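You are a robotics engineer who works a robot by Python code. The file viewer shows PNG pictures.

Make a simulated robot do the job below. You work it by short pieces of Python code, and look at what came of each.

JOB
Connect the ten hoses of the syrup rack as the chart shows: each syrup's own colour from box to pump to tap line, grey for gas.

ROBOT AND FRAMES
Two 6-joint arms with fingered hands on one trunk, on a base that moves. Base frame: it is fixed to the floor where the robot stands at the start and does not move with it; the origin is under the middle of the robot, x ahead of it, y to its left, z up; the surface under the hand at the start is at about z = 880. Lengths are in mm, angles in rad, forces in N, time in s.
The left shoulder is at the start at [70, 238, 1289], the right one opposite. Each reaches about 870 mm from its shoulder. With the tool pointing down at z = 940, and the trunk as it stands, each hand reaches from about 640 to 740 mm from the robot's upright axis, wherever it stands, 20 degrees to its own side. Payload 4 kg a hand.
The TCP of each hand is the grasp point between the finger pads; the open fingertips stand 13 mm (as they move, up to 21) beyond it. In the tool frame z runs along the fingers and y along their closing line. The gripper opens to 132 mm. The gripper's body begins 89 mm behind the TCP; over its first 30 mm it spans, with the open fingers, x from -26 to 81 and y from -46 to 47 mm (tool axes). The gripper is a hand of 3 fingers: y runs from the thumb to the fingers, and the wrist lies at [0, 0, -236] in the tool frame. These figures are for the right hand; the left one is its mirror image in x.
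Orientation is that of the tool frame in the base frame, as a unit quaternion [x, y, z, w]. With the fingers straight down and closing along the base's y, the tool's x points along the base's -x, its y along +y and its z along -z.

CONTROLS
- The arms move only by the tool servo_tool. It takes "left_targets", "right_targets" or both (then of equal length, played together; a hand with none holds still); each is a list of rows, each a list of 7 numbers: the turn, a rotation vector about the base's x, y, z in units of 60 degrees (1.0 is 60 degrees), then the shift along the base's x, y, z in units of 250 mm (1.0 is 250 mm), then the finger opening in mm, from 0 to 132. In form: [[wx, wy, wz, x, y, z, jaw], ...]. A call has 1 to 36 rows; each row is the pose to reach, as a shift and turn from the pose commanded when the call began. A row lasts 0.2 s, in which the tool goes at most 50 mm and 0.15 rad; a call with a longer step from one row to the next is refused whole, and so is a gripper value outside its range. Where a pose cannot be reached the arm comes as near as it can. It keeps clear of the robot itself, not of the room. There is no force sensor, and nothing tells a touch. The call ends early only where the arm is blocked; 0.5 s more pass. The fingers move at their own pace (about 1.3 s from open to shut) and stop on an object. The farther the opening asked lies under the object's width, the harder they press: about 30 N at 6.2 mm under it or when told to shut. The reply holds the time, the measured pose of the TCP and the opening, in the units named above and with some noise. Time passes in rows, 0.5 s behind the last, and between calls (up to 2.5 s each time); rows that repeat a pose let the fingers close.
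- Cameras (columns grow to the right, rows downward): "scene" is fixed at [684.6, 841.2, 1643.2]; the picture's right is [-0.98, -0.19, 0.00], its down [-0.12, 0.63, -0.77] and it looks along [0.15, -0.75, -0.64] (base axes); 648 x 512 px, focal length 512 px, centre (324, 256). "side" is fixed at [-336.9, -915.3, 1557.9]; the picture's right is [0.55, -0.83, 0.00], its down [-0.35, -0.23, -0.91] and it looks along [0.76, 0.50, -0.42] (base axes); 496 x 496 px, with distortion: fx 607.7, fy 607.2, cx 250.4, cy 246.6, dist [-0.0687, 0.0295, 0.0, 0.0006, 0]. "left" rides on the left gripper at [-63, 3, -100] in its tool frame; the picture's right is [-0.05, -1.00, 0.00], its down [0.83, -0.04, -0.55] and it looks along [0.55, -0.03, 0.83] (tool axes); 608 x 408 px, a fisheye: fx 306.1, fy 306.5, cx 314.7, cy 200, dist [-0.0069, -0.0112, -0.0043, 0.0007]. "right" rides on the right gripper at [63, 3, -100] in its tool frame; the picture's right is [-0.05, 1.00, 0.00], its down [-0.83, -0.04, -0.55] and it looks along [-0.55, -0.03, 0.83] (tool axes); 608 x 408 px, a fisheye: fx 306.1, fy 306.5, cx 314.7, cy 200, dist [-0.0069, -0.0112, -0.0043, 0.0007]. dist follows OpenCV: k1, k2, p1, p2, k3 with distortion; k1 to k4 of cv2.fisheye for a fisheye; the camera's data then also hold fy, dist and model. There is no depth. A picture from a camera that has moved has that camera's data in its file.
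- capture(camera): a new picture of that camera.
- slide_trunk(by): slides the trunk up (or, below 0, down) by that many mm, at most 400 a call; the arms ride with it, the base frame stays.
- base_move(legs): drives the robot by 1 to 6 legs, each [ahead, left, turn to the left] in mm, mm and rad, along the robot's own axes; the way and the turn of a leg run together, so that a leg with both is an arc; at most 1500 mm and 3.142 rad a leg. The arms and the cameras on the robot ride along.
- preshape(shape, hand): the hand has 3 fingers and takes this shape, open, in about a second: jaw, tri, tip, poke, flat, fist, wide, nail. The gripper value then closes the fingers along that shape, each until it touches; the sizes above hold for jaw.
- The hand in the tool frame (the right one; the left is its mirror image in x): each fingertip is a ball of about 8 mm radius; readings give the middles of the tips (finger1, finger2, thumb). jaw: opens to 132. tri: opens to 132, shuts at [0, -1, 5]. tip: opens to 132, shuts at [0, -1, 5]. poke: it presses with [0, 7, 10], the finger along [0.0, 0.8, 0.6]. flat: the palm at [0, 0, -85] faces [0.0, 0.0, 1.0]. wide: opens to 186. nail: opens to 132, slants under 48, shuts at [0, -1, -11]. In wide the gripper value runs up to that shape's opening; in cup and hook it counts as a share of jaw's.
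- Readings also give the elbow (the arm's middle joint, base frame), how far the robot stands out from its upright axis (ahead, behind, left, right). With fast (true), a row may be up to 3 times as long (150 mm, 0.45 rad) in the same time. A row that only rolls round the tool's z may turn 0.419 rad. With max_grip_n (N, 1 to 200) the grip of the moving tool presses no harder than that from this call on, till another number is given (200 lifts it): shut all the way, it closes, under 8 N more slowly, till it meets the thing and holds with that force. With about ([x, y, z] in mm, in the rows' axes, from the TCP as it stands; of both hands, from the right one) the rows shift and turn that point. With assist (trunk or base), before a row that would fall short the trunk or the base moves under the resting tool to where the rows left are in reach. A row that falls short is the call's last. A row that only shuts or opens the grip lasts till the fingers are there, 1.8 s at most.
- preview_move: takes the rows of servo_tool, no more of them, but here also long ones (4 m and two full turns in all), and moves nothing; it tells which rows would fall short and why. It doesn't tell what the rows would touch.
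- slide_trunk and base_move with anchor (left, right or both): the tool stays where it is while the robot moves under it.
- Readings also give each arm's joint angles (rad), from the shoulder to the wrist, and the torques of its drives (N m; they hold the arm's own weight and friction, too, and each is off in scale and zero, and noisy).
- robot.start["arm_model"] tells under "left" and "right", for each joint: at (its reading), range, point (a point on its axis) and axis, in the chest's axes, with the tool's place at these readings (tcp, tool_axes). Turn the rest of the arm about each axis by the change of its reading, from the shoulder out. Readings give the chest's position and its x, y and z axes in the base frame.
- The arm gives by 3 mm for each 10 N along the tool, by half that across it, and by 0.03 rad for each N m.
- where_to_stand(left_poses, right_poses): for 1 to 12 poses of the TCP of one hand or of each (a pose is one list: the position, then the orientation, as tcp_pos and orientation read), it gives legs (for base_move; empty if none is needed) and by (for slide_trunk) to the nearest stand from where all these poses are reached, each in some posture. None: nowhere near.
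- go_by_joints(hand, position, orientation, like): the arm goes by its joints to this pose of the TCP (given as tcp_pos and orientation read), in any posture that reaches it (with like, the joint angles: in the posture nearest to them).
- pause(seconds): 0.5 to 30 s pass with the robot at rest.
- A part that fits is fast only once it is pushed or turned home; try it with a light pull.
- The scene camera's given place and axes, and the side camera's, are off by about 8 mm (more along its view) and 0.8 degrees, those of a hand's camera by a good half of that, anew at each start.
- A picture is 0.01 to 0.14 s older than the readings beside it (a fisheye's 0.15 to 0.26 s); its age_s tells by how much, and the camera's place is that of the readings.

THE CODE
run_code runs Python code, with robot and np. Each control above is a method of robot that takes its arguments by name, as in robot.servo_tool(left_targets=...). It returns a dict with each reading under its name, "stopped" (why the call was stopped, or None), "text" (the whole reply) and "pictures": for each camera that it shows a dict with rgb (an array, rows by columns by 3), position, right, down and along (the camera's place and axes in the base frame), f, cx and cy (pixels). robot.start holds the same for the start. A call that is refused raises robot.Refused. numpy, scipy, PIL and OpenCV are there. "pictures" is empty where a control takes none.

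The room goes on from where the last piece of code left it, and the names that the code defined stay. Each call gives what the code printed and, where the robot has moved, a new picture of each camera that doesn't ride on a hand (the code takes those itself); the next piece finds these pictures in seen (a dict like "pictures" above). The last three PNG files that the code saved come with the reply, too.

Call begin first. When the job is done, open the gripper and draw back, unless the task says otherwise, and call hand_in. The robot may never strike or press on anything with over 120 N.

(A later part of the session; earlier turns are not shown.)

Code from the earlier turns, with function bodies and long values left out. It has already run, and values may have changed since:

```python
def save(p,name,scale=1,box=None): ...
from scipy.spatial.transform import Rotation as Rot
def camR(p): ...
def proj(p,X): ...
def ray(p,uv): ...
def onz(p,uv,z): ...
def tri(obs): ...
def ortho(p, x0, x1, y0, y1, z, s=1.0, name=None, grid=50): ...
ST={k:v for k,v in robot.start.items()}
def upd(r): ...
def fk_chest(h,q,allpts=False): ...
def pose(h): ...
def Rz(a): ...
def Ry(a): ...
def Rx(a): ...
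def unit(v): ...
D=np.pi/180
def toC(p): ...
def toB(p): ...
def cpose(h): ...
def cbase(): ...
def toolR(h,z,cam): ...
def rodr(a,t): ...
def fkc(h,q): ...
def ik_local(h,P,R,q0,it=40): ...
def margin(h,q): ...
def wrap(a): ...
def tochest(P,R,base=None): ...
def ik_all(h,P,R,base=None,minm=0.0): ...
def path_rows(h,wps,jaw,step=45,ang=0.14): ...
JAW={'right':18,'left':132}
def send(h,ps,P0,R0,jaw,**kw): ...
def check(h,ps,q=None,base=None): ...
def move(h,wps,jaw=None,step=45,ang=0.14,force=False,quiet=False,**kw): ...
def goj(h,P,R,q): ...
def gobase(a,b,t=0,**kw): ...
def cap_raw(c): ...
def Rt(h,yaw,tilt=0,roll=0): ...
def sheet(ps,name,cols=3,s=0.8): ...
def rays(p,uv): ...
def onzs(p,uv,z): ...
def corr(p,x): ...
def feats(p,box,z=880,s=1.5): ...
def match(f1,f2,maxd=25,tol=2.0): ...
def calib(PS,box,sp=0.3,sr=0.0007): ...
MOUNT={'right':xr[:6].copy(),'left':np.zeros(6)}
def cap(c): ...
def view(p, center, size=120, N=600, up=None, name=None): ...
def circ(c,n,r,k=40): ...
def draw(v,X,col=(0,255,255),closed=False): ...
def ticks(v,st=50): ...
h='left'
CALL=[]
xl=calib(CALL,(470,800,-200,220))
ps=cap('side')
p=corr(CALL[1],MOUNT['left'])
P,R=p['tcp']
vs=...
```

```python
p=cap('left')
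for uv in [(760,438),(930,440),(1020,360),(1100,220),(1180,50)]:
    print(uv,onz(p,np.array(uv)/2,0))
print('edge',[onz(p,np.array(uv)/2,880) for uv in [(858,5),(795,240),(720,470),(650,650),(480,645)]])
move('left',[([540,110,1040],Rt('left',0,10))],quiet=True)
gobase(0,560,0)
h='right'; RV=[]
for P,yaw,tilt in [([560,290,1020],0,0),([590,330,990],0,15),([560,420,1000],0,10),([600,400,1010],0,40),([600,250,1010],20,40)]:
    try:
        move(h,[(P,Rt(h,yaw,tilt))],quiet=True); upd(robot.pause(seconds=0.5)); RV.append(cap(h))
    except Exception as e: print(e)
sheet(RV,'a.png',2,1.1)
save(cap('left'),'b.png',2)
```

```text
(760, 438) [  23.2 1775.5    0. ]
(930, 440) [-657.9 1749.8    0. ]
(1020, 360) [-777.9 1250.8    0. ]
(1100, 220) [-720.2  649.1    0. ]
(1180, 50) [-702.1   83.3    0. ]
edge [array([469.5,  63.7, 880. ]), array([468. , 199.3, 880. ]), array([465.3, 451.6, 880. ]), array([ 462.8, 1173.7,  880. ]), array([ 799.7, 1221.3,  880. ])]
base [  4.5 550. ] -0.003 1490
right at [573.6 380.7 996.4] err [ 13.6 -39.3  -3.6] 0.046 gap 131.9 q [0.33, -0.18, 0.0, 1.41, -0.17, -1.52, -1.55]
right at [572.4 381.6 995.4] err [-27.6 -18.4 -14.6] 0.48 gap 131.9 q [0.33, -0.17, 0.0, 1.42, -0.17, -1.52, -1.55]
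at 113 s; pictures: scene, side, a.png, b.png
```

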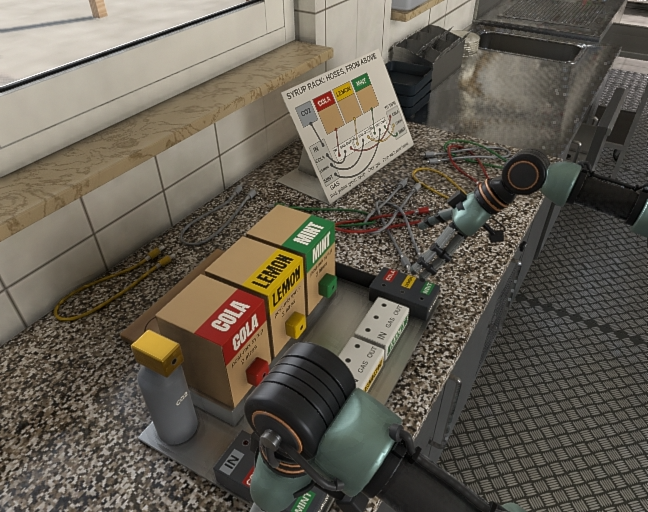

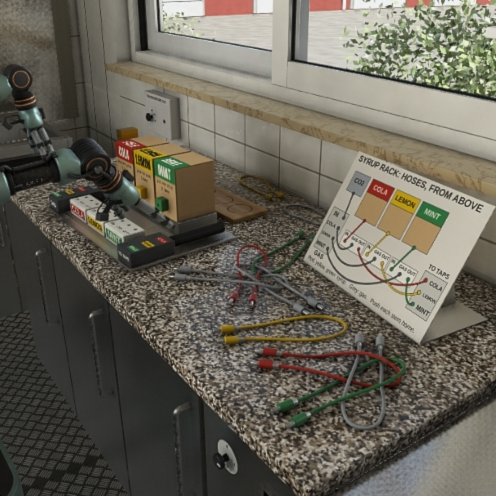

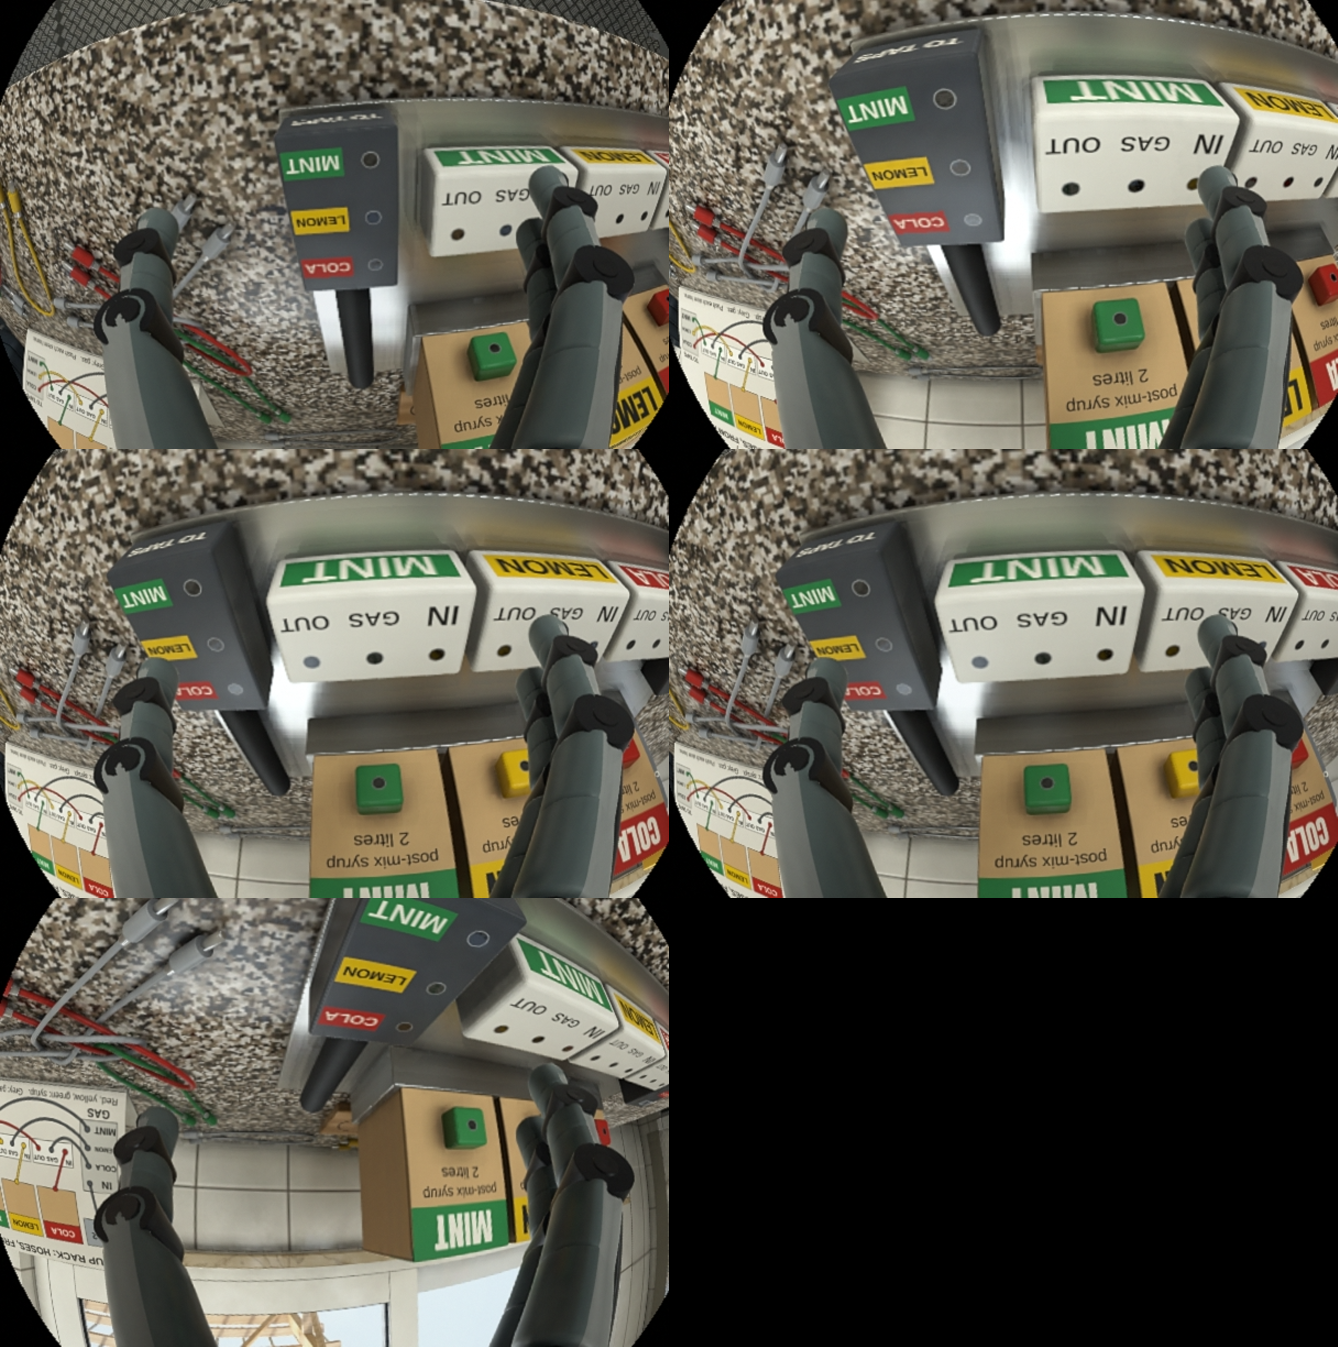

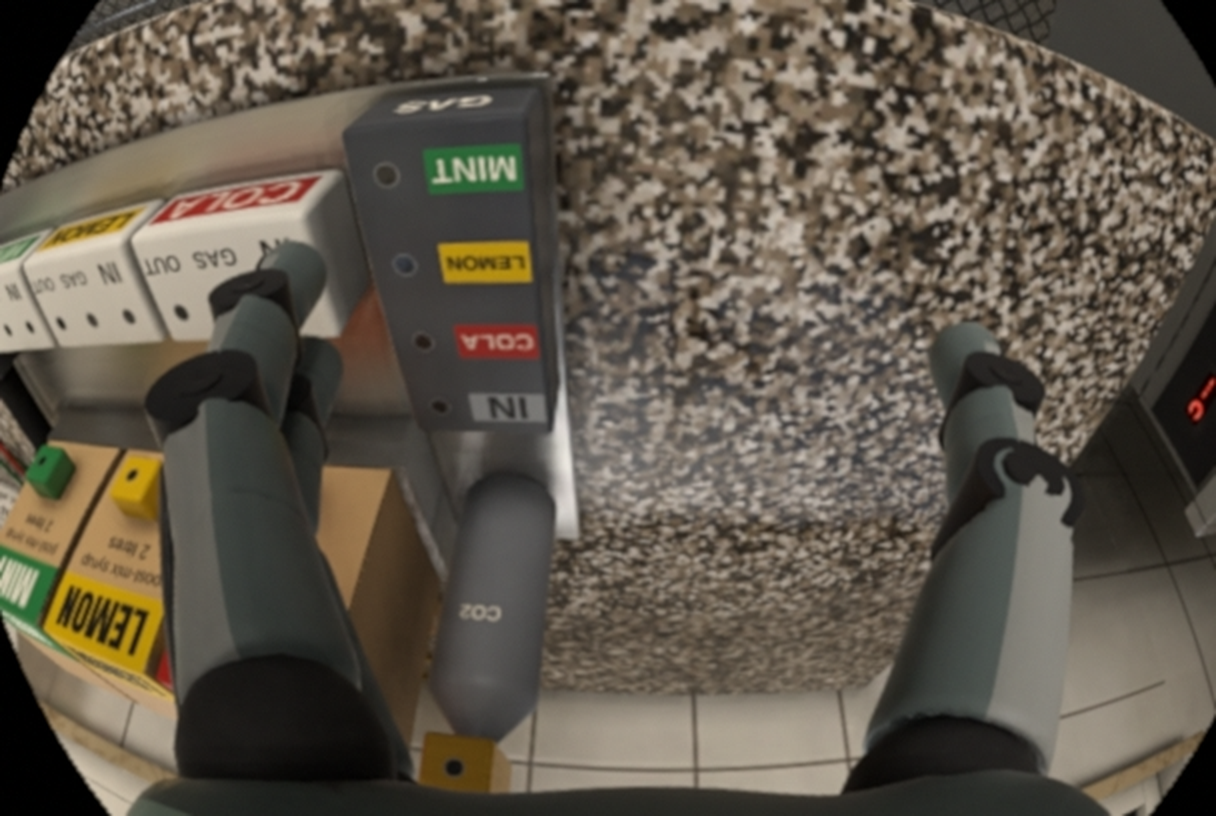

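```python
def preview(h,wps,show=True):
    ps=path_rows(h,wps,0); P0,R0=cpose(h)
    if len(ps)>36: ps=[ps[int(round(i))] for i in np.linspace(0,len(ps)-1,36)]
    rows=[[float(x) for x in list(toB(Rot.from_matrix(R@R0.T).as_rotvec())/(np.pi/3))+list(toB(P-P0)/250)+[JAW[h]]] for P,R in ps]
    r=robot.preview_move(**{h+'_targets':rows})
    if show: print(r['text'])
    return r
r=preview('right',[([560,420,1000],Rt('right',0,10))]); print({k:v for k,v in r.items() if k!='text'})
r=preview('right',[([560,300,1000],Rt('right',0,10))]); print({k:v for k,v in r.items() if k!='text'})
h='right'
move(h,[([590,290,1000],Rt(h,0,15))],quiet=True)
for b in [730,900]:
    gobase(0,b,0)
    for P,yaw,tilt in [([590,b-260,1000],0,15),([560,b-220,1030],0,0),([620,b-210,1040],0,40)]:
        move(h,[(P,Rt(h,yaw,tilt))],quiet=True); upd(robot.pause(seconds=0.5)); RV.append(cap(h))
    move(h,[([590,b-260,1000],Rt(h,0,15))],quiet=True)
sheet(RV[5:],'a.png',2,1.1)
```

```text
right hand would fall short: row 4, 5 (row 4: the arm would meet the robot's body; short by 4.0 mm and 0.017 rad; no clear posture reaches the last pose from here; it does with the base 71.0 mm ahead and 71.0 to the left; it does with the tool turned by [0.087, 0.244, 0.0] rad about the base axes; with assist the robot looks for a place from which the rows are in reach)
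right fingertips at the last pose, as now bent (base frame): [[685.0, 275.0, 994.0], [707.0, 267.0, 998.0], [646.0, 131.0, 997.0]]
{'stopped': None, 'right hand would fall short': "row 4, 5 (row 4: the arm would meet the robot's body; short by 4.0 mm and 0.017 rad; no clear posture reaches the last pose from here; it does with the base 71.0 mm ahead and 71.0 to the left; it does with the tool turned by [0.087, 0.244, 0.0] rad about the base axes; with assist the robot looks for a place from which the rows are in reach)", 'right fingertips at the last pose, as now bent (base frame)': [[685.0, 275.0, 994.0], [707.0, 267.0, 998.0], [646.0, 131.0, 997.0]], 'pictures': {}}
every row is in reach
right fingertips at the last pose, as now bent (base frame): [[644.0, 162.0, 994.0], [666.0, 154.0, 998.0], [604.0, 18.0, 997.0]]
{'stopped': None, 'every row is in reach': '', 'right fingertips at the last pose, as now bent (base frame)': [[644.0, 162.0, 994.0], [666.0, 154.0, 998.0], [604.0, 18.0, 997.0]], 'pictures': {}}
base [ -2. 736.] 0.005 1491
base [  2.9 894.7] 0.001 1490
at 131 s; pictures: scene, side, a.png
```

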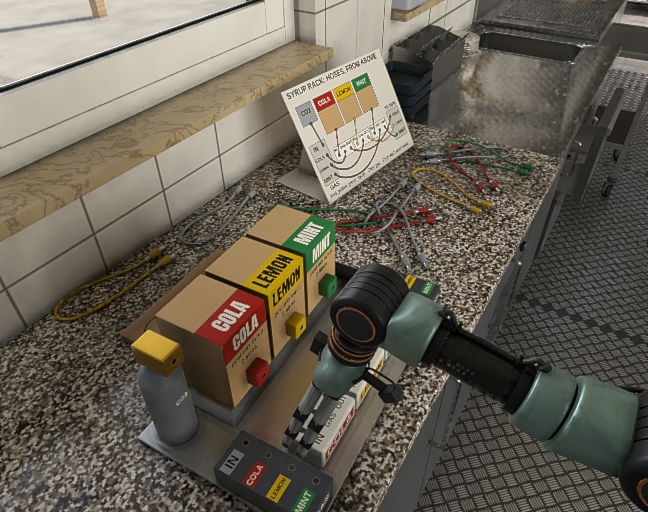

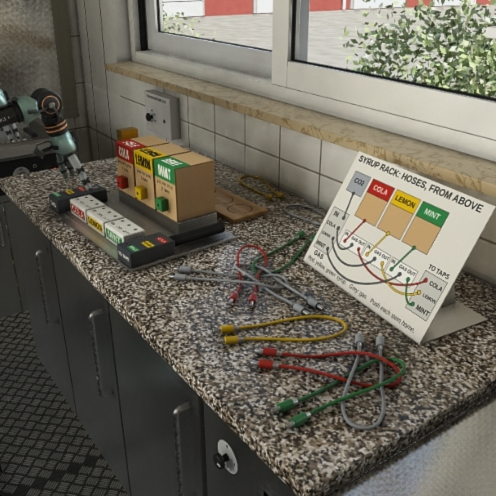

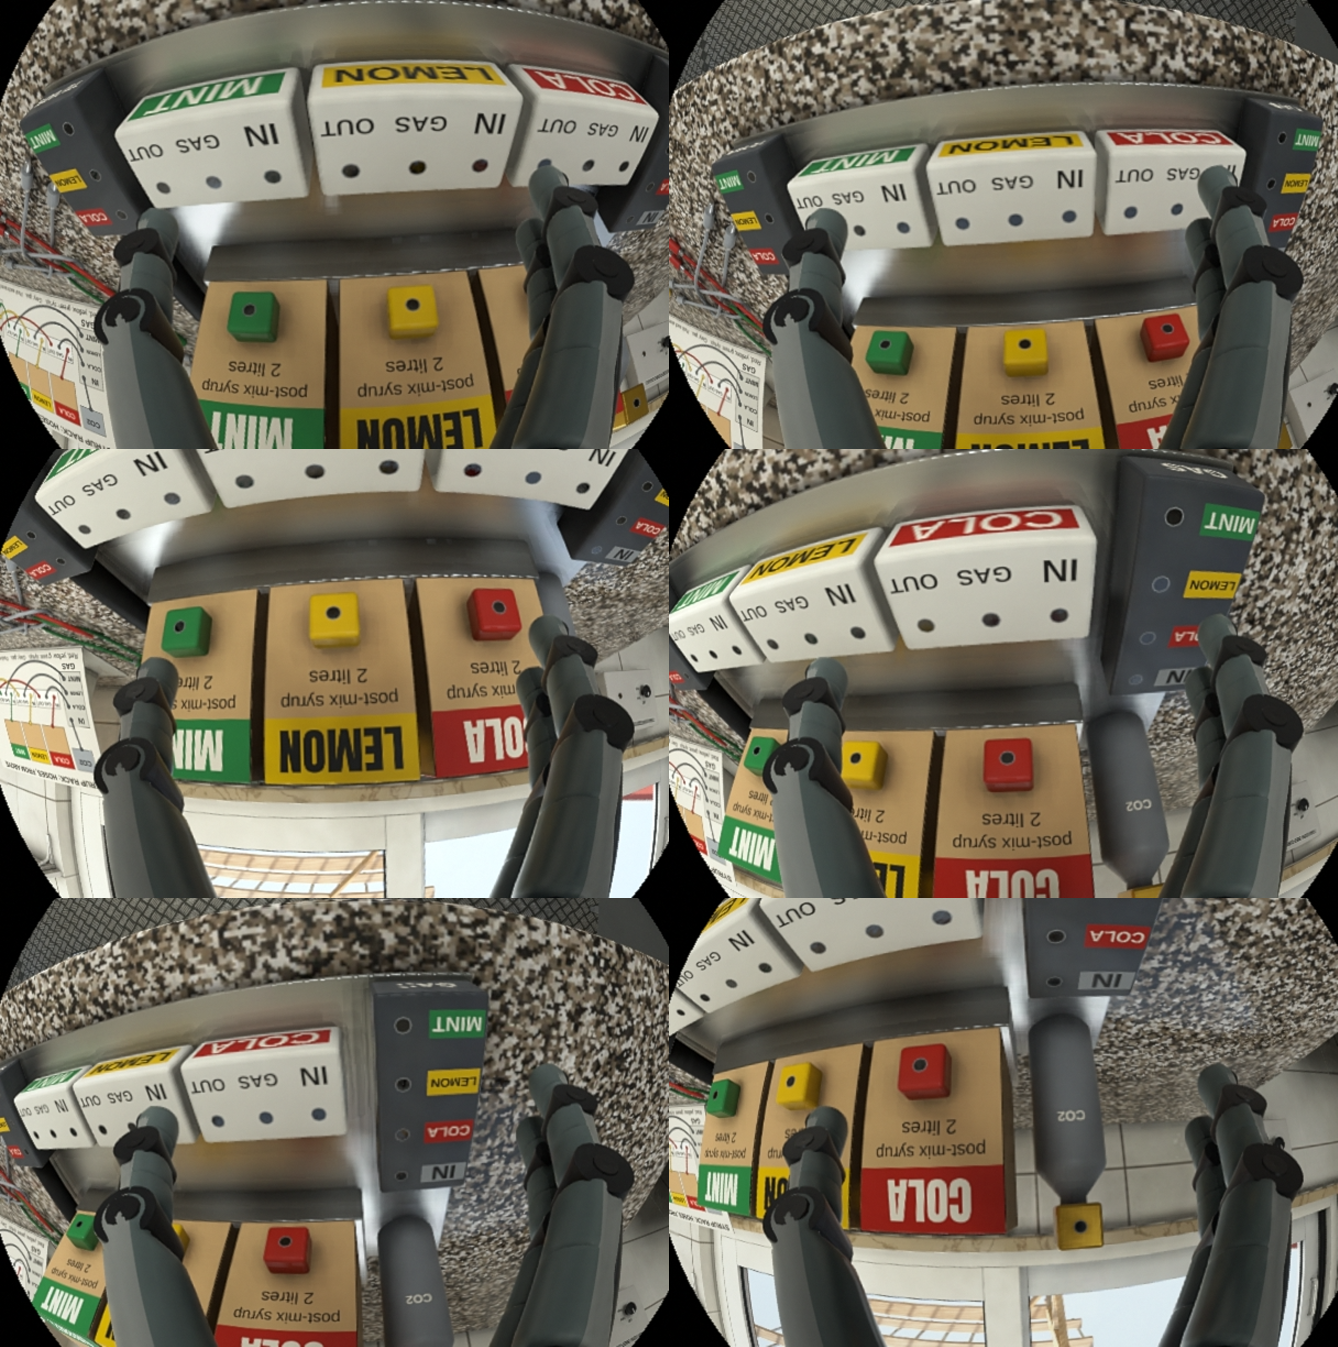

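```python
OB={0:dict(tM=(370,160),tL=(373,217),tC=(375,265),mO=(458,234),mG=(506,230),bM=(494,348)),
1:dict(tM=(945,99),tL=(960,168),tC=(972,219),mO=(1070,189),mG=(1135,185),bM=(1120,319)),
2:dict(tM=(192,588),tL=(215,644),tC=(235,689),mO=(311,661),mG=(375,658),mI=(436,654),lO=(503,651),bM=(378,783)),
4:dict(tM=(478,939),tL=(436,988),tC=(404,1027),mO=(501,1029),mG=(538,1039),mI=(571,1048),bM=(471,1125)),
5:dict(mO=(163,188),mG=(213,182),mI=(272,177),lO=(350,171),lG=(417,167),lI=(480,165),cO=(544,164),cG=(588,165),cI=(624,166),bM=(248,310),bL=(413,304),CO2=(636,402)),
6:dict(mG=(859,230),mI=(903,228),lO=(962,223),lG=(1015,220),lI=(1069,216),cO=(1130,212),cG=(1177,209),bM=(884,343),bL=(1024,343),bC=(1167,329),gM=(1282,138),gL=(1271,183)),
7:dict(lO=(244,481),lG=(314,471),lI=(388,467),cO=(472,470),cG=(533,477),cI=(583,487),bM=(179,627),bL=(333,612),bC=(499,607)),
8:dict(cO=(926,625),cG=(991,619),cI=(1059,615),lI=(858,633),lG=(810,638),lO=(773,643),gM=(1174,516),gL=(1160,584),gC=(1147,638),gI=(1135,680),bC=(1007,757),bL=(855,758)),
9:dict(cO=(217,1121),cG=(266,1118),cI=(318,1114),gM=(403,1025),gL=(403,1084),gC=(402,1134),gI=(401,1176),bC=(285,1241)),
10:dict(cO=(817,947),cG=(874,930),cI=(942,917),gC=(1056,936),gI=(1054,981),bC=(921,1063),CO2=(1079,1226),bL=(790,1081))}
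SOCK={}
for n in ['tM','tL','tC','mO','mG','mI','lO','lG','lI','cO','cG','cI','gM','gL','gC','gI','bM','bL','bC','CO2']:
    obs=[(RV[i],(np.array([o[n][0]%669,o[n][1]%449])+0.5)/1.1-0.5) for i,o in OB.items() if n in o]
    X,e=tri(obs); SOCK[n]=X; print(n,X,np.array(e).tolist())
vs=[]
for i,n in [(1,'tM'),(1,'mG'),(8,'gM'),(8,'cG'),(7,'bL'),(10,'CO2')]:
    v=view(RV[i],SOCK[n],40,400); nrm=[0,0,1] if n[0] not in 'bC' else [1,0,0]
    draw(v,circ(SOCK[n],nrm,8)); vs.append(v)
sheet(vs,'a.png',3,1)
```

```text
tM [573.7 300.  928. ] [[0.3, -1.5], [1.1, 1.2], [-0.8, -0.4], [-1.1, 0.7]]
tL [613.9 301.1 927.7] [[0.1, -0.8], [1.4, 0.5], [-0.8, -0.3], [-0.9, 0.6]]
tC [654.4 302.2 927.8] [[-0.0, -1.0], [1.6, 1.5], [-1.0, -0.5], [-0.7, 0.0]]
mO [626.5 357.6 933.8] [[-0.1, -0.8], [1.2, 0.9], [-1.9, 0.6], [-0.3, 0.8], [0.9, -1.4]]
mG [625.  393.6 934. ] [[0.1, -1.3], [1.4, 1.4], [-3.1, -0.5], [-0.1, 1.0], [1.2, -1.4], [0.3, 0.6]]
mI [622.1 430.  935.9] [[-0.5, -0.3], [-1.0, 2.3], [1.1, -2.3], [-0.4, -0.9]]
lO [622.7 472.4 934. ] [[-1.9, -0.8], [1.7, -1.5], [0.3, 0.8], [1.9, 0.3], [-1.8, 0.8]]
lG [622.7 507.6 932.6] [[-0.2, -1.1], [-0.4, 0.5], [1.0, 0.4], [-0.2, 0.1]]
lI [622.  544.2 932.4] [[-0.4, -0.8], [-0.1, 1.0], [1.1, 0.4], [-0.5, -0.8]]
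cO [619.6 586.9 933.8] [[0.3, -0.2], [0.1, 0.8], [0.3, 0.5], [-2.3, 0.2], [0.3, -0.2], [1.1, -1.3]]
cG [618.5 623.2 933.8] [[0.5, -0.7], [-0.1, 0.6], [0.0, 1.0], [-1.7, 0.5], [0.2, -0.6], [1.0, -0.9]]
cI [617.2 659.2 934.2] [[0.3, -0.4], [-0.1, 1.4], [-1.5, 0.4], [1.0, -0.2], [-0.1, -1.2]]
gM [560.6 713.4 929.3] [[0.3, 0.2], [-1.2, 0.3], [0.6, -0.6]]
gL [599.9 714.2 929.6] [[0.3, 0.7], [-0.8, -0.5], [0.3, -0.5]]
gC [638.3 715.1 932. ] [[0.0, 0.5], [0.7, 0.2], [-0.9, -0.8]]
gI [678.7 716.5 931.4] [[-0.1, 0.5], [0.6, -0.1], [-0.6, -0.4]]
bM [715.3 395.6 969.2] [[0.6, -0.7], [-0.3, 0.3], [-2.4, -0.4], [0.8, 0.3], [0.5, -0.7], [-0.0, 1.6], [0.6, -0.7]]
bL [712.5 510.6 968.7] [[-0.1, -0.3], [0.3, 1.4], [0.6, 0.4], [-1.2, -0.1], [0.3, -1.5]]
bC [709.6 626.2 968.2] [[0.2, -0.1], [-0.0, -0.2], [-0.8, 0.5], [0.8, 0.5], [-0.4, -0.7]]
CO2 [ 769.7  731.8 1079.3] [[0.2, 0.6], [-0.1, -0.8]]
at 131 s; pictures: a.png
```

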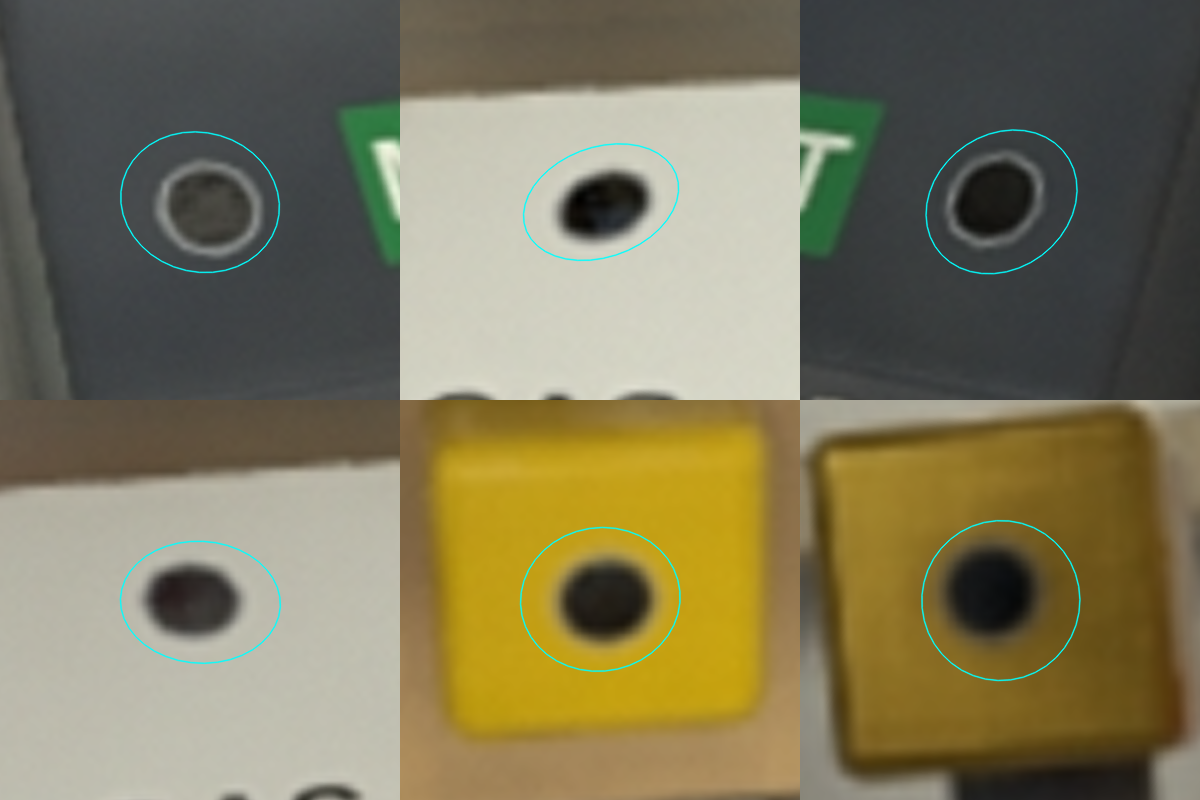

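```python
RY=1.75*D; ea=np.array([np.cos(RY),np.sin(RY),0]); eb=np.array([-np.sin(RY),np.cos(RY),0]); ez=np.array([0,0,1.])
p0=np.array([622.4,508.3,933.5])
for k,c in enumerate('mlc'):
    for j,s in enumerate('OGI'): SOCK[c+s]=p0+eb*((k-1)*115+(j-1)*36)
for j,s in enumerate('MLC'): SOCK['t'+s]=np.array([614,301.1,928.5])+ea*(j-1)*40
for j,s in enumerate('MLCI'): SOCK['g'+s]=np.array([600,714.3,928.5])+ea*(j-1)*40
print({k:np.round(v,1).tolist() for k,v in SOCK.items()})
move('right',[([580,640,1040],Rt('right',0,10))],quiet=True)
gobase(0,250,0)
h='right'; HV=[]
move(h,[([640,20,1030],Rt(h,0,10))],quiet=True); upd(robot.pause(seconds=0.5)); HV.append(cap(h))
ortho(HV[0],480,1250,-250,300,885,1.6,'a.png')
gobase(0,-100,0)
move(h,[([600,-350,1030],Rt(h,0,0))],quiet=True); upd(robot.pause(seconds=0.5)); HV.append(cap(h))
ortho(HV[1],460,860,-550,-80,885,2.4,'b.png')
```

```text
{'tM': [574.0, 299.9, 928.5], 'tL': [614.0, 301.1, 928.5], 'tC': [654.0, 302.3, 928.5], 'mO': [627.0, 357.4, 933.5], 'mG': [625.9, 393.4, 933.5], 'mI': [624.8, 429.3, 933.5], 'lO': [623.5, 472.3, 933.5], 'lG': [622.4, 508.3, 933.5], 'lI': [621.3, 544.3, 933.5], 'cO': [620.0, 587.3, 933.5], 'cG': [618.9, 623.2, 933.5], 'cI': [617.8, 659.2, 933.5], 'gM': [560.0, 713.1, 928.5], 'gL': [600.0, 714.3, 928.5], 'gC': [640.0, 715.5, 928.5], 'gI': [680.0, 716.7, 928.5], 'bM': [715.3, 395.6, 969.2], 'bL': [712.5, 510.6, 968.7], 'bC': [709.6, 626.2, 968.2], 'CO2': [769.7, 731.8, 1079.3]}
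base [  0.2 250.3] -0.004 1491
base [  1.7 -99.4] 0.008 1490
at 141 s; pictures: scene, side, a.png, b.png
```

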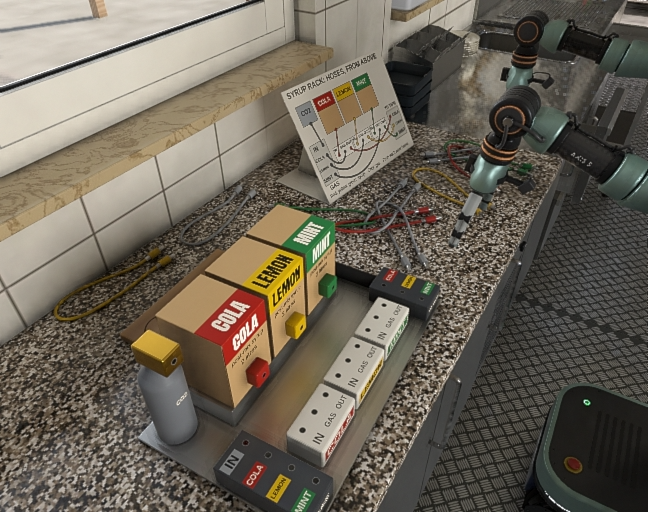

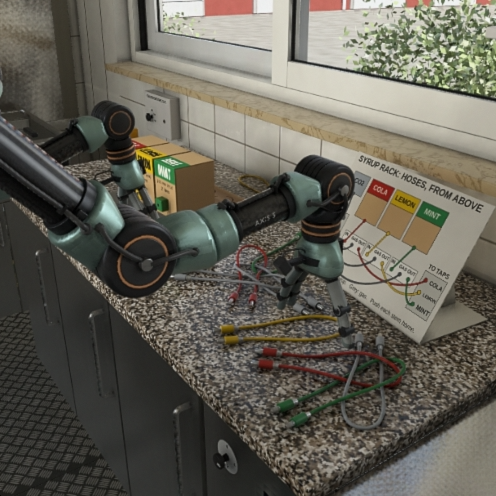

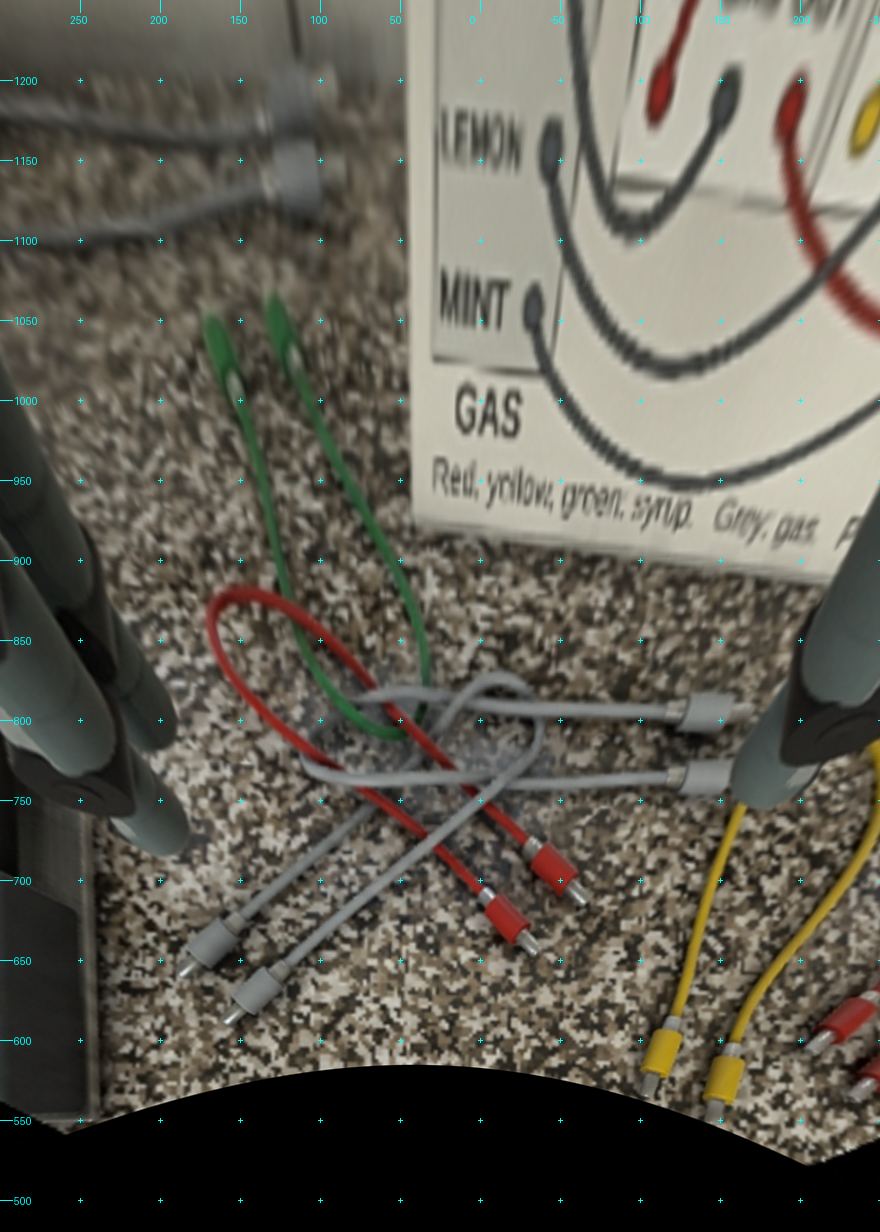

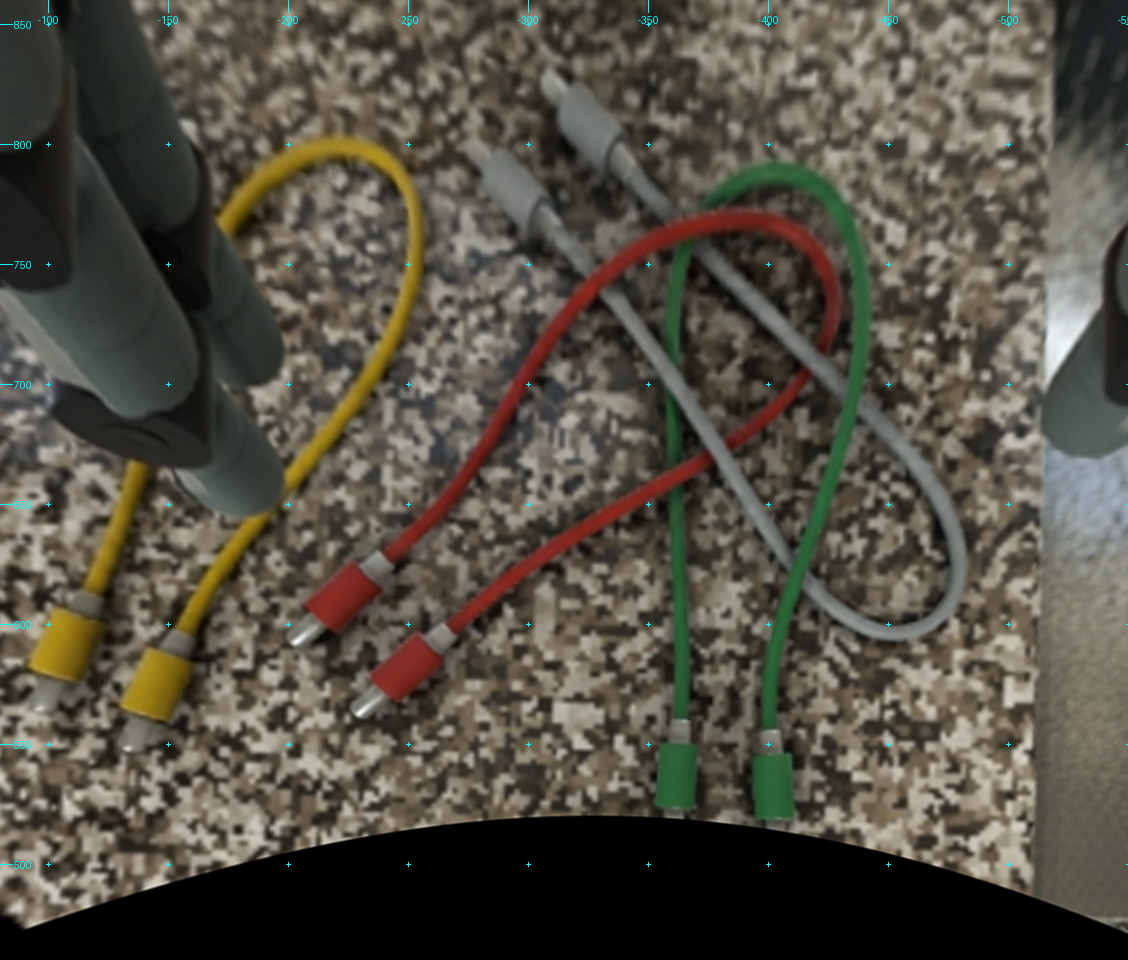

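```python
from scipy.optimize import minimize
from scipy.ndimage import map_coordinates, gaussian_filter
BL=12.5; BR=8.0; SL=16.0; SR=4.0
def drawplug(v,c,d,col=(0,255,255)):
    d=unit(d); o=np.asarray(v['position'],float); n=unit(np.cross(d,c-o))
    for s,r in[(BL,BR),(-BL,BR),(BL+SL-2,SR)]: draw(v,circ(c+s*d,d,r),col)
    for sg in(1,-1):
        draw(v,[c-BL*d+sg*n*BR,c+BL*d+sg*n*BR],col); draw(v,[c+BL*d+sg*n*SR,c+(BL+SL-2)*d+sg*n*SR],col)
def silh(o,c,d,BL=BL,BR=BR):
    # silhouette points of the body and outward normals (3D), seen from o
    w=o-c; wp=w-d*(w@d); L=np.linalg.norm(wp); e1=wp/L; e2=np.cross(d,e1); a0=np.arccos(min(BR/L,0.99)); pts=[];nr=[];tag=[]
    for sg in(1,-1):
        n=np.cos(a0)*e1+sg*np.sin(a0)*e2
        for s in np.linspace(-BL+1.5,BL-1.5,10): pts.append(c+s*d+BR*n); nr.append(n); tag.append(0)
    for sg in(1,-1):
        facing=(w@d)*sg>BL
        angs=np.r_[np.linspace(0.45,1.3,5),-np.linspace(0.45,1.3,5)] if facing else np.linspace(-1.3,1.3,10)
        for a in angs:
            n=np.cos(a)*e1*(-1 if facing else 1)+np.sin(a)*e2; X=c+sg*BL*d+BR*n; t=np.cross(d,n); m=unit(np.cross(t,X-o))
            if m@(sg*d)<0: m=-m
            pts.append(X); nr.append(m); tag.append(sg)
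    return np.array(pts),np.array(nr),np.array(tag)
def fgmap(p,col):
    im=np.asarray(p['rgb']).astype(np.float32); r,g,b=im[...,0],im[...,1],im[...,2]; s=r+g+b+30
    if col=='y': f=((r+g)/2-b)/s*3-0.35
    elif col=='r': f=(r-g)/s*3-0.35
    elif col=='g': f=(g-r)/s*3+0.05
    else:
        l=im.mean(2); sd=np.sqrt(np.maximum(gaussian_filter(l*l,1.2)-gaussian_filter(l,1.2)**2,0))
        ch=gaussian_filter((b-r)/s*3,0.7)
        f=np.clip((ch+0.16)/0.12,0,1)*np.clip(1.4-sd/14,0.3,1)*0.5
    return np.clip(f/0.5,0,1)
def samp(F,uv): return map_coordinates(F,[uv[:,1],uv[:,0]],order=1,mode='nearest')
def bodyscore(p,F,c,d,offs=(0.5,1.2)):
    X,N,tag=silh(np.asarray(p['position'],float),c,d); sc=0
    for k in offs: sc=sc+samp(F,proj(p,X-k*N))-samp(F,proj(p,X+k*N))
    return sc.mean()/len(offs)
def fit_table(p,col,a,b,yaw,z=888,rng=8,yr=15):
    F=fgmap(p,col)
    def f(x,offs=(0.5,1.2)): return -bodyscore(p,F,np.array([x[0],x[1],z]),np.array([np.cos(x[2]*D),np.sin(x[2]*D),0]),offs)
    G=[(a+i,b+j,yaw+k) for i in np.arange(-rng,rng+1,3) for j in np.arange(-rng,rng+1,3) for k in np.arange(-yr,yr+1,10)]
    x=min(G,key=lambda x:f(x,(1.5,3.5)))
    for offs in((1,2.5),(0.5,1.2)):
        s=minimize(f,x,args=(offs,),method='Nelder-Mead',options=dict(initial_simplex=np.array(x)+np.vstack([np.zeros(3),np.diag([1.5,1.5,5])]),xatol=0.05,fatol=1e-4)); x=s.x
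    c=np.array([x[0],x[1],z]); d=np.array([np.cos(x[2]*D),np.sin(x[2]*D),0])
    v=view(p,c,90,450); drawplug(v,c,d); print('plug',c,'yaw',round(x[2],1),'score',round(-s.fun,2))
    return c,x[2],v
gobase(0,150,0)
h='right'
move(h,[([590,-120,1010],Rt(h,-90)),([591,-111,960],Rt(h,162))],jaw=34); upd(robot.pause(seconds=0.5))
p=cap(h); c,yaw,v=fit_table(p,'y',591,-111,162); sheet([v],'a.png',1,1.5); save(p,'b.png',1.5)
```

```text
base [  2.2 148.1] 0.001 1490
right at [ 590.5 -112.3  959.9] err [-0.5 -1.3 -0.1] 0.006 gap 33.4 q [0.59, 0.05, 0.0, 0.93, 0.04, -1.53, 1.86]
plug [ 589.8 -109.7  888. ] yaw 158.4 score 0.67
at 150 s; pictures: scene, side, a.png, b.png
```

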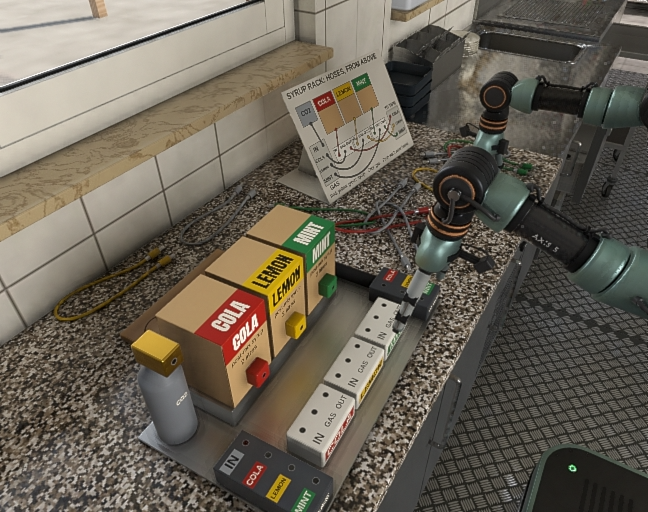

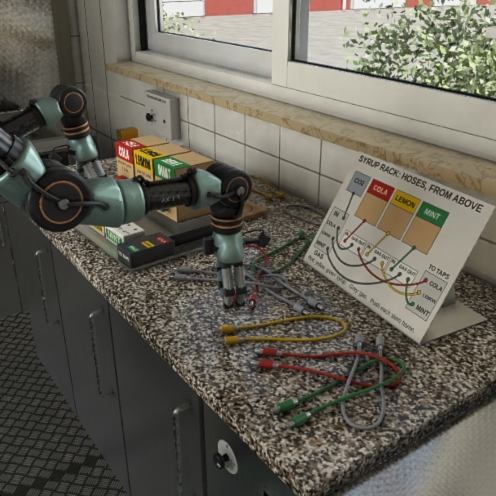

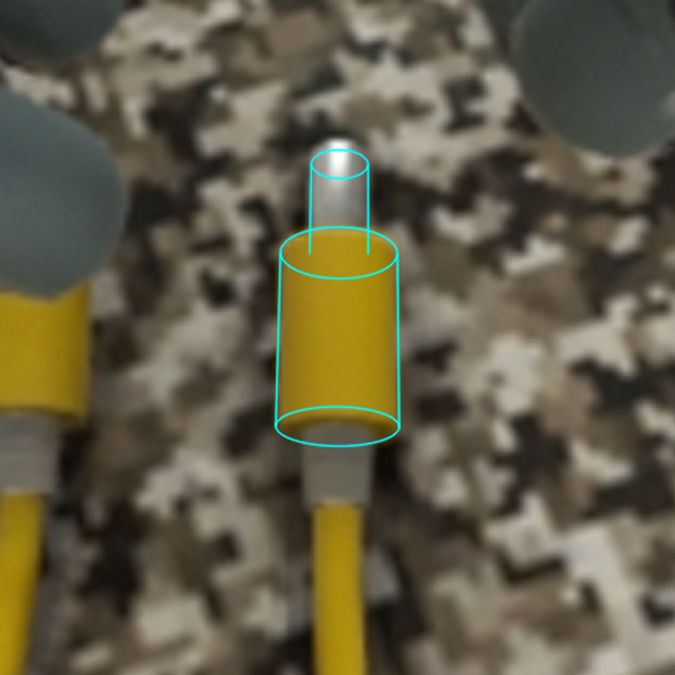

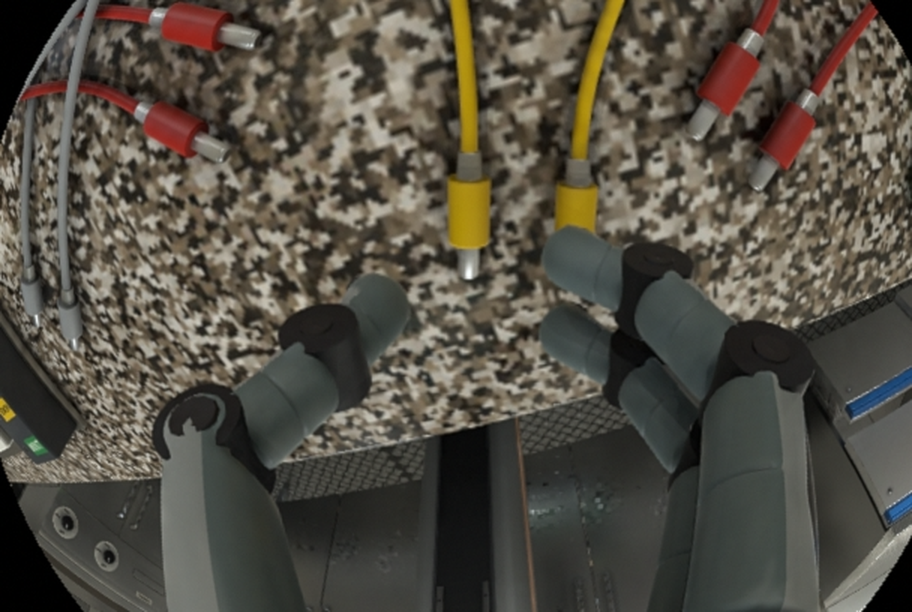

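```python
def grip(h,j,n=2,**kw):
    JAW[h]=j; r=upd(robot.servo_tool(**{h+'_targets':[[0,0,0,0,0,0,j]]*n},**kw))
    print(h,'gap',r[h+'_finger_gap'],r[h+'_fingertips']); return r
def dv(yaw): return np.array([np.cos(yaw*D),np.sin(yaw*D),0])
G=c-7*dv(yaw); R=Rt(h,yaw)
move(h,[([G[0],G[1],912],R)],jaw=28,step=25); upd(robot.pause(seconds=0.5))
p=cap(h); c,yaw,v1=fit_table(p,'y',c[0],c[1],yaw,rng=3,yr=0)
G=c-7*dv(yaw); R=Rt(h,yaw)
move(h,[([G[0],G[1],893.5],R)],step=8); upd(robot.pause(seconds=0.5))
p=cap(h); c2,yaw2,v2=fit_table(p,'y',c[0],c[1],yaw,rng=3,yr=0)
print(ST['right_fingertips'],cpose(h)[0])
grip(h,0,max_grip_n=20); print(cpose(h)[0])
p=cap(h); v3=view(p,c,90,450); drawplug(v3,c2,dv(yaw2))
sheet([v1,v2,v3],'a.png',3,1)
```

```text
right at [ 595.4 -113.   912.7] err [-0.9 -0.7  0.7] 0.009 gap 27.6 q [0.67, 0.05, 0.0, 0.65, 0.04, -1.31, 1.91]
plug [ 591.3 -110.8  888. ] yaw 157.7 score 0.7
right at [ 597.8 -113.4  894.7] err [-0.   0.1  1.2] 0.005 gap 28.4 q [0.76, 0.04, 0.0, 0.43, 0.03, -1.18, 1.92]
plug [ 590.3 -110.6  888. ] yaw 158.1 score 0.72
[[12.0, 22.6, 4.8], [-12.1, 22.2, 4.3], [-0.2, -22.5, 4.1]] [ 597.5 -113.3  894.6]
right gap 9.5 [[11.7, 11.3, 4.6], [-12.0, 14.8, 4.5], [-0.3, -11.9, 3.4]]
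[ 597.3 -114.   894.6]
at 155 s; pictures: scene, side, a.png
```

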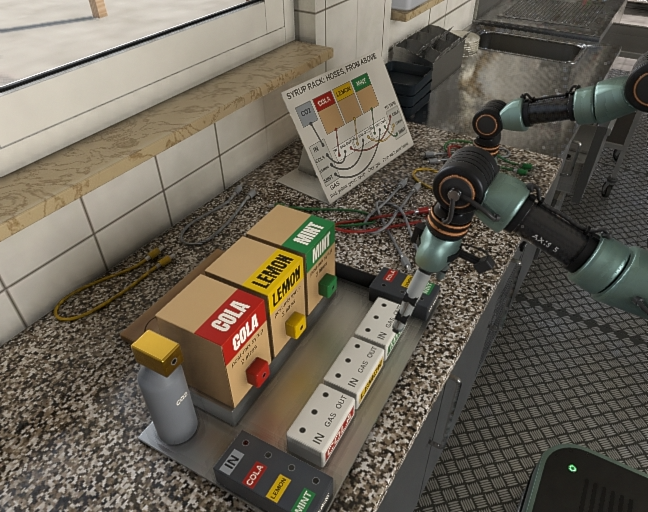

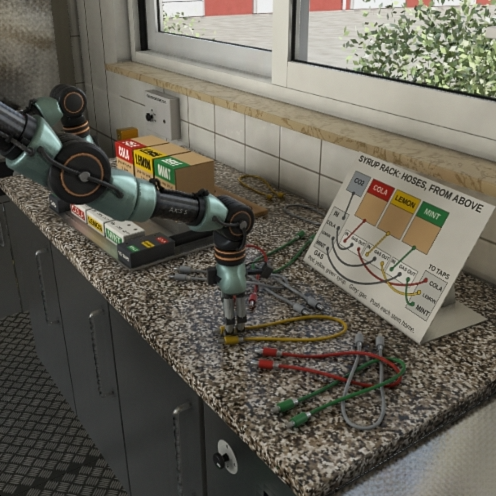

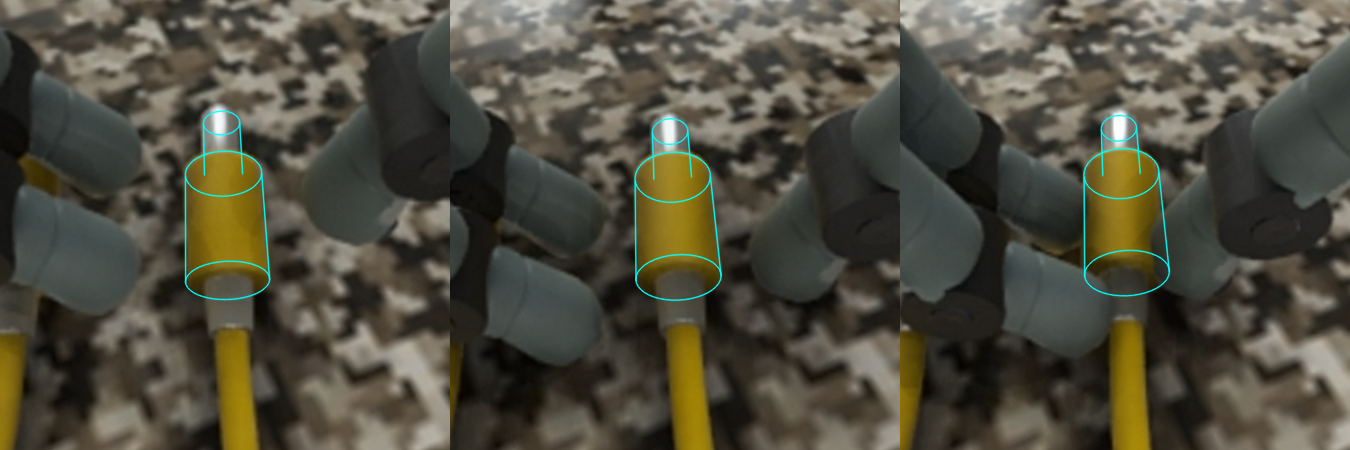

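```python
P,R=cpose(h); c_t=R.T@(c2-P); d_t=R.T@dv(yaw2); print(c_t,d_t*100)
vs=[]
for z in [915,1000]:
    move(h,[([P[0],P[1],z],R)],step=10); upd(robot.pause(seconds=0.5))
    p=cap(h); Pn,Rn=p['tcp']; v=view(p,Pn+Rn@c_t,70,500); drawplug(v,Pn+Rn@c_t,Rn@d_t); vs.append(v); print(ST['right_fingertips'])
sheet(vs,'a.png',2,1); save(p,'b.png',1.5)
save(cap('side'),'c.png',4,(170,200,400,400))
```

```text
[-7.7 -0.5  6.6] [-100.     0.5   -0.1]
right at [ 596.9 -114.   916. ] err [-0.4 -0.   1. ] 0.0 gap 9.5 q [0.68, 0.04, 0.0, 0.64, 0.04, -1.32, 1.92]
[[11.7, 11.3, 4.6], [-12.0, 14.8, 4.5], [-0.3, -11.9, 3.4]]
right at [ 597.1 -115.4  999.9] err [-0.2 -1.4 -0.1] 0.0 gap 9.5 q [0.6, 0.05, 0.0, 1.04, 0.04, -1.64, 1.93]
[[11.7, 11.3, 4.6], [-12.0, 14.8, 4.5], [-0.3, -11.9, 3.4]]
at 160 s; pictures: scene, side, a.png, b.png, c.png
```

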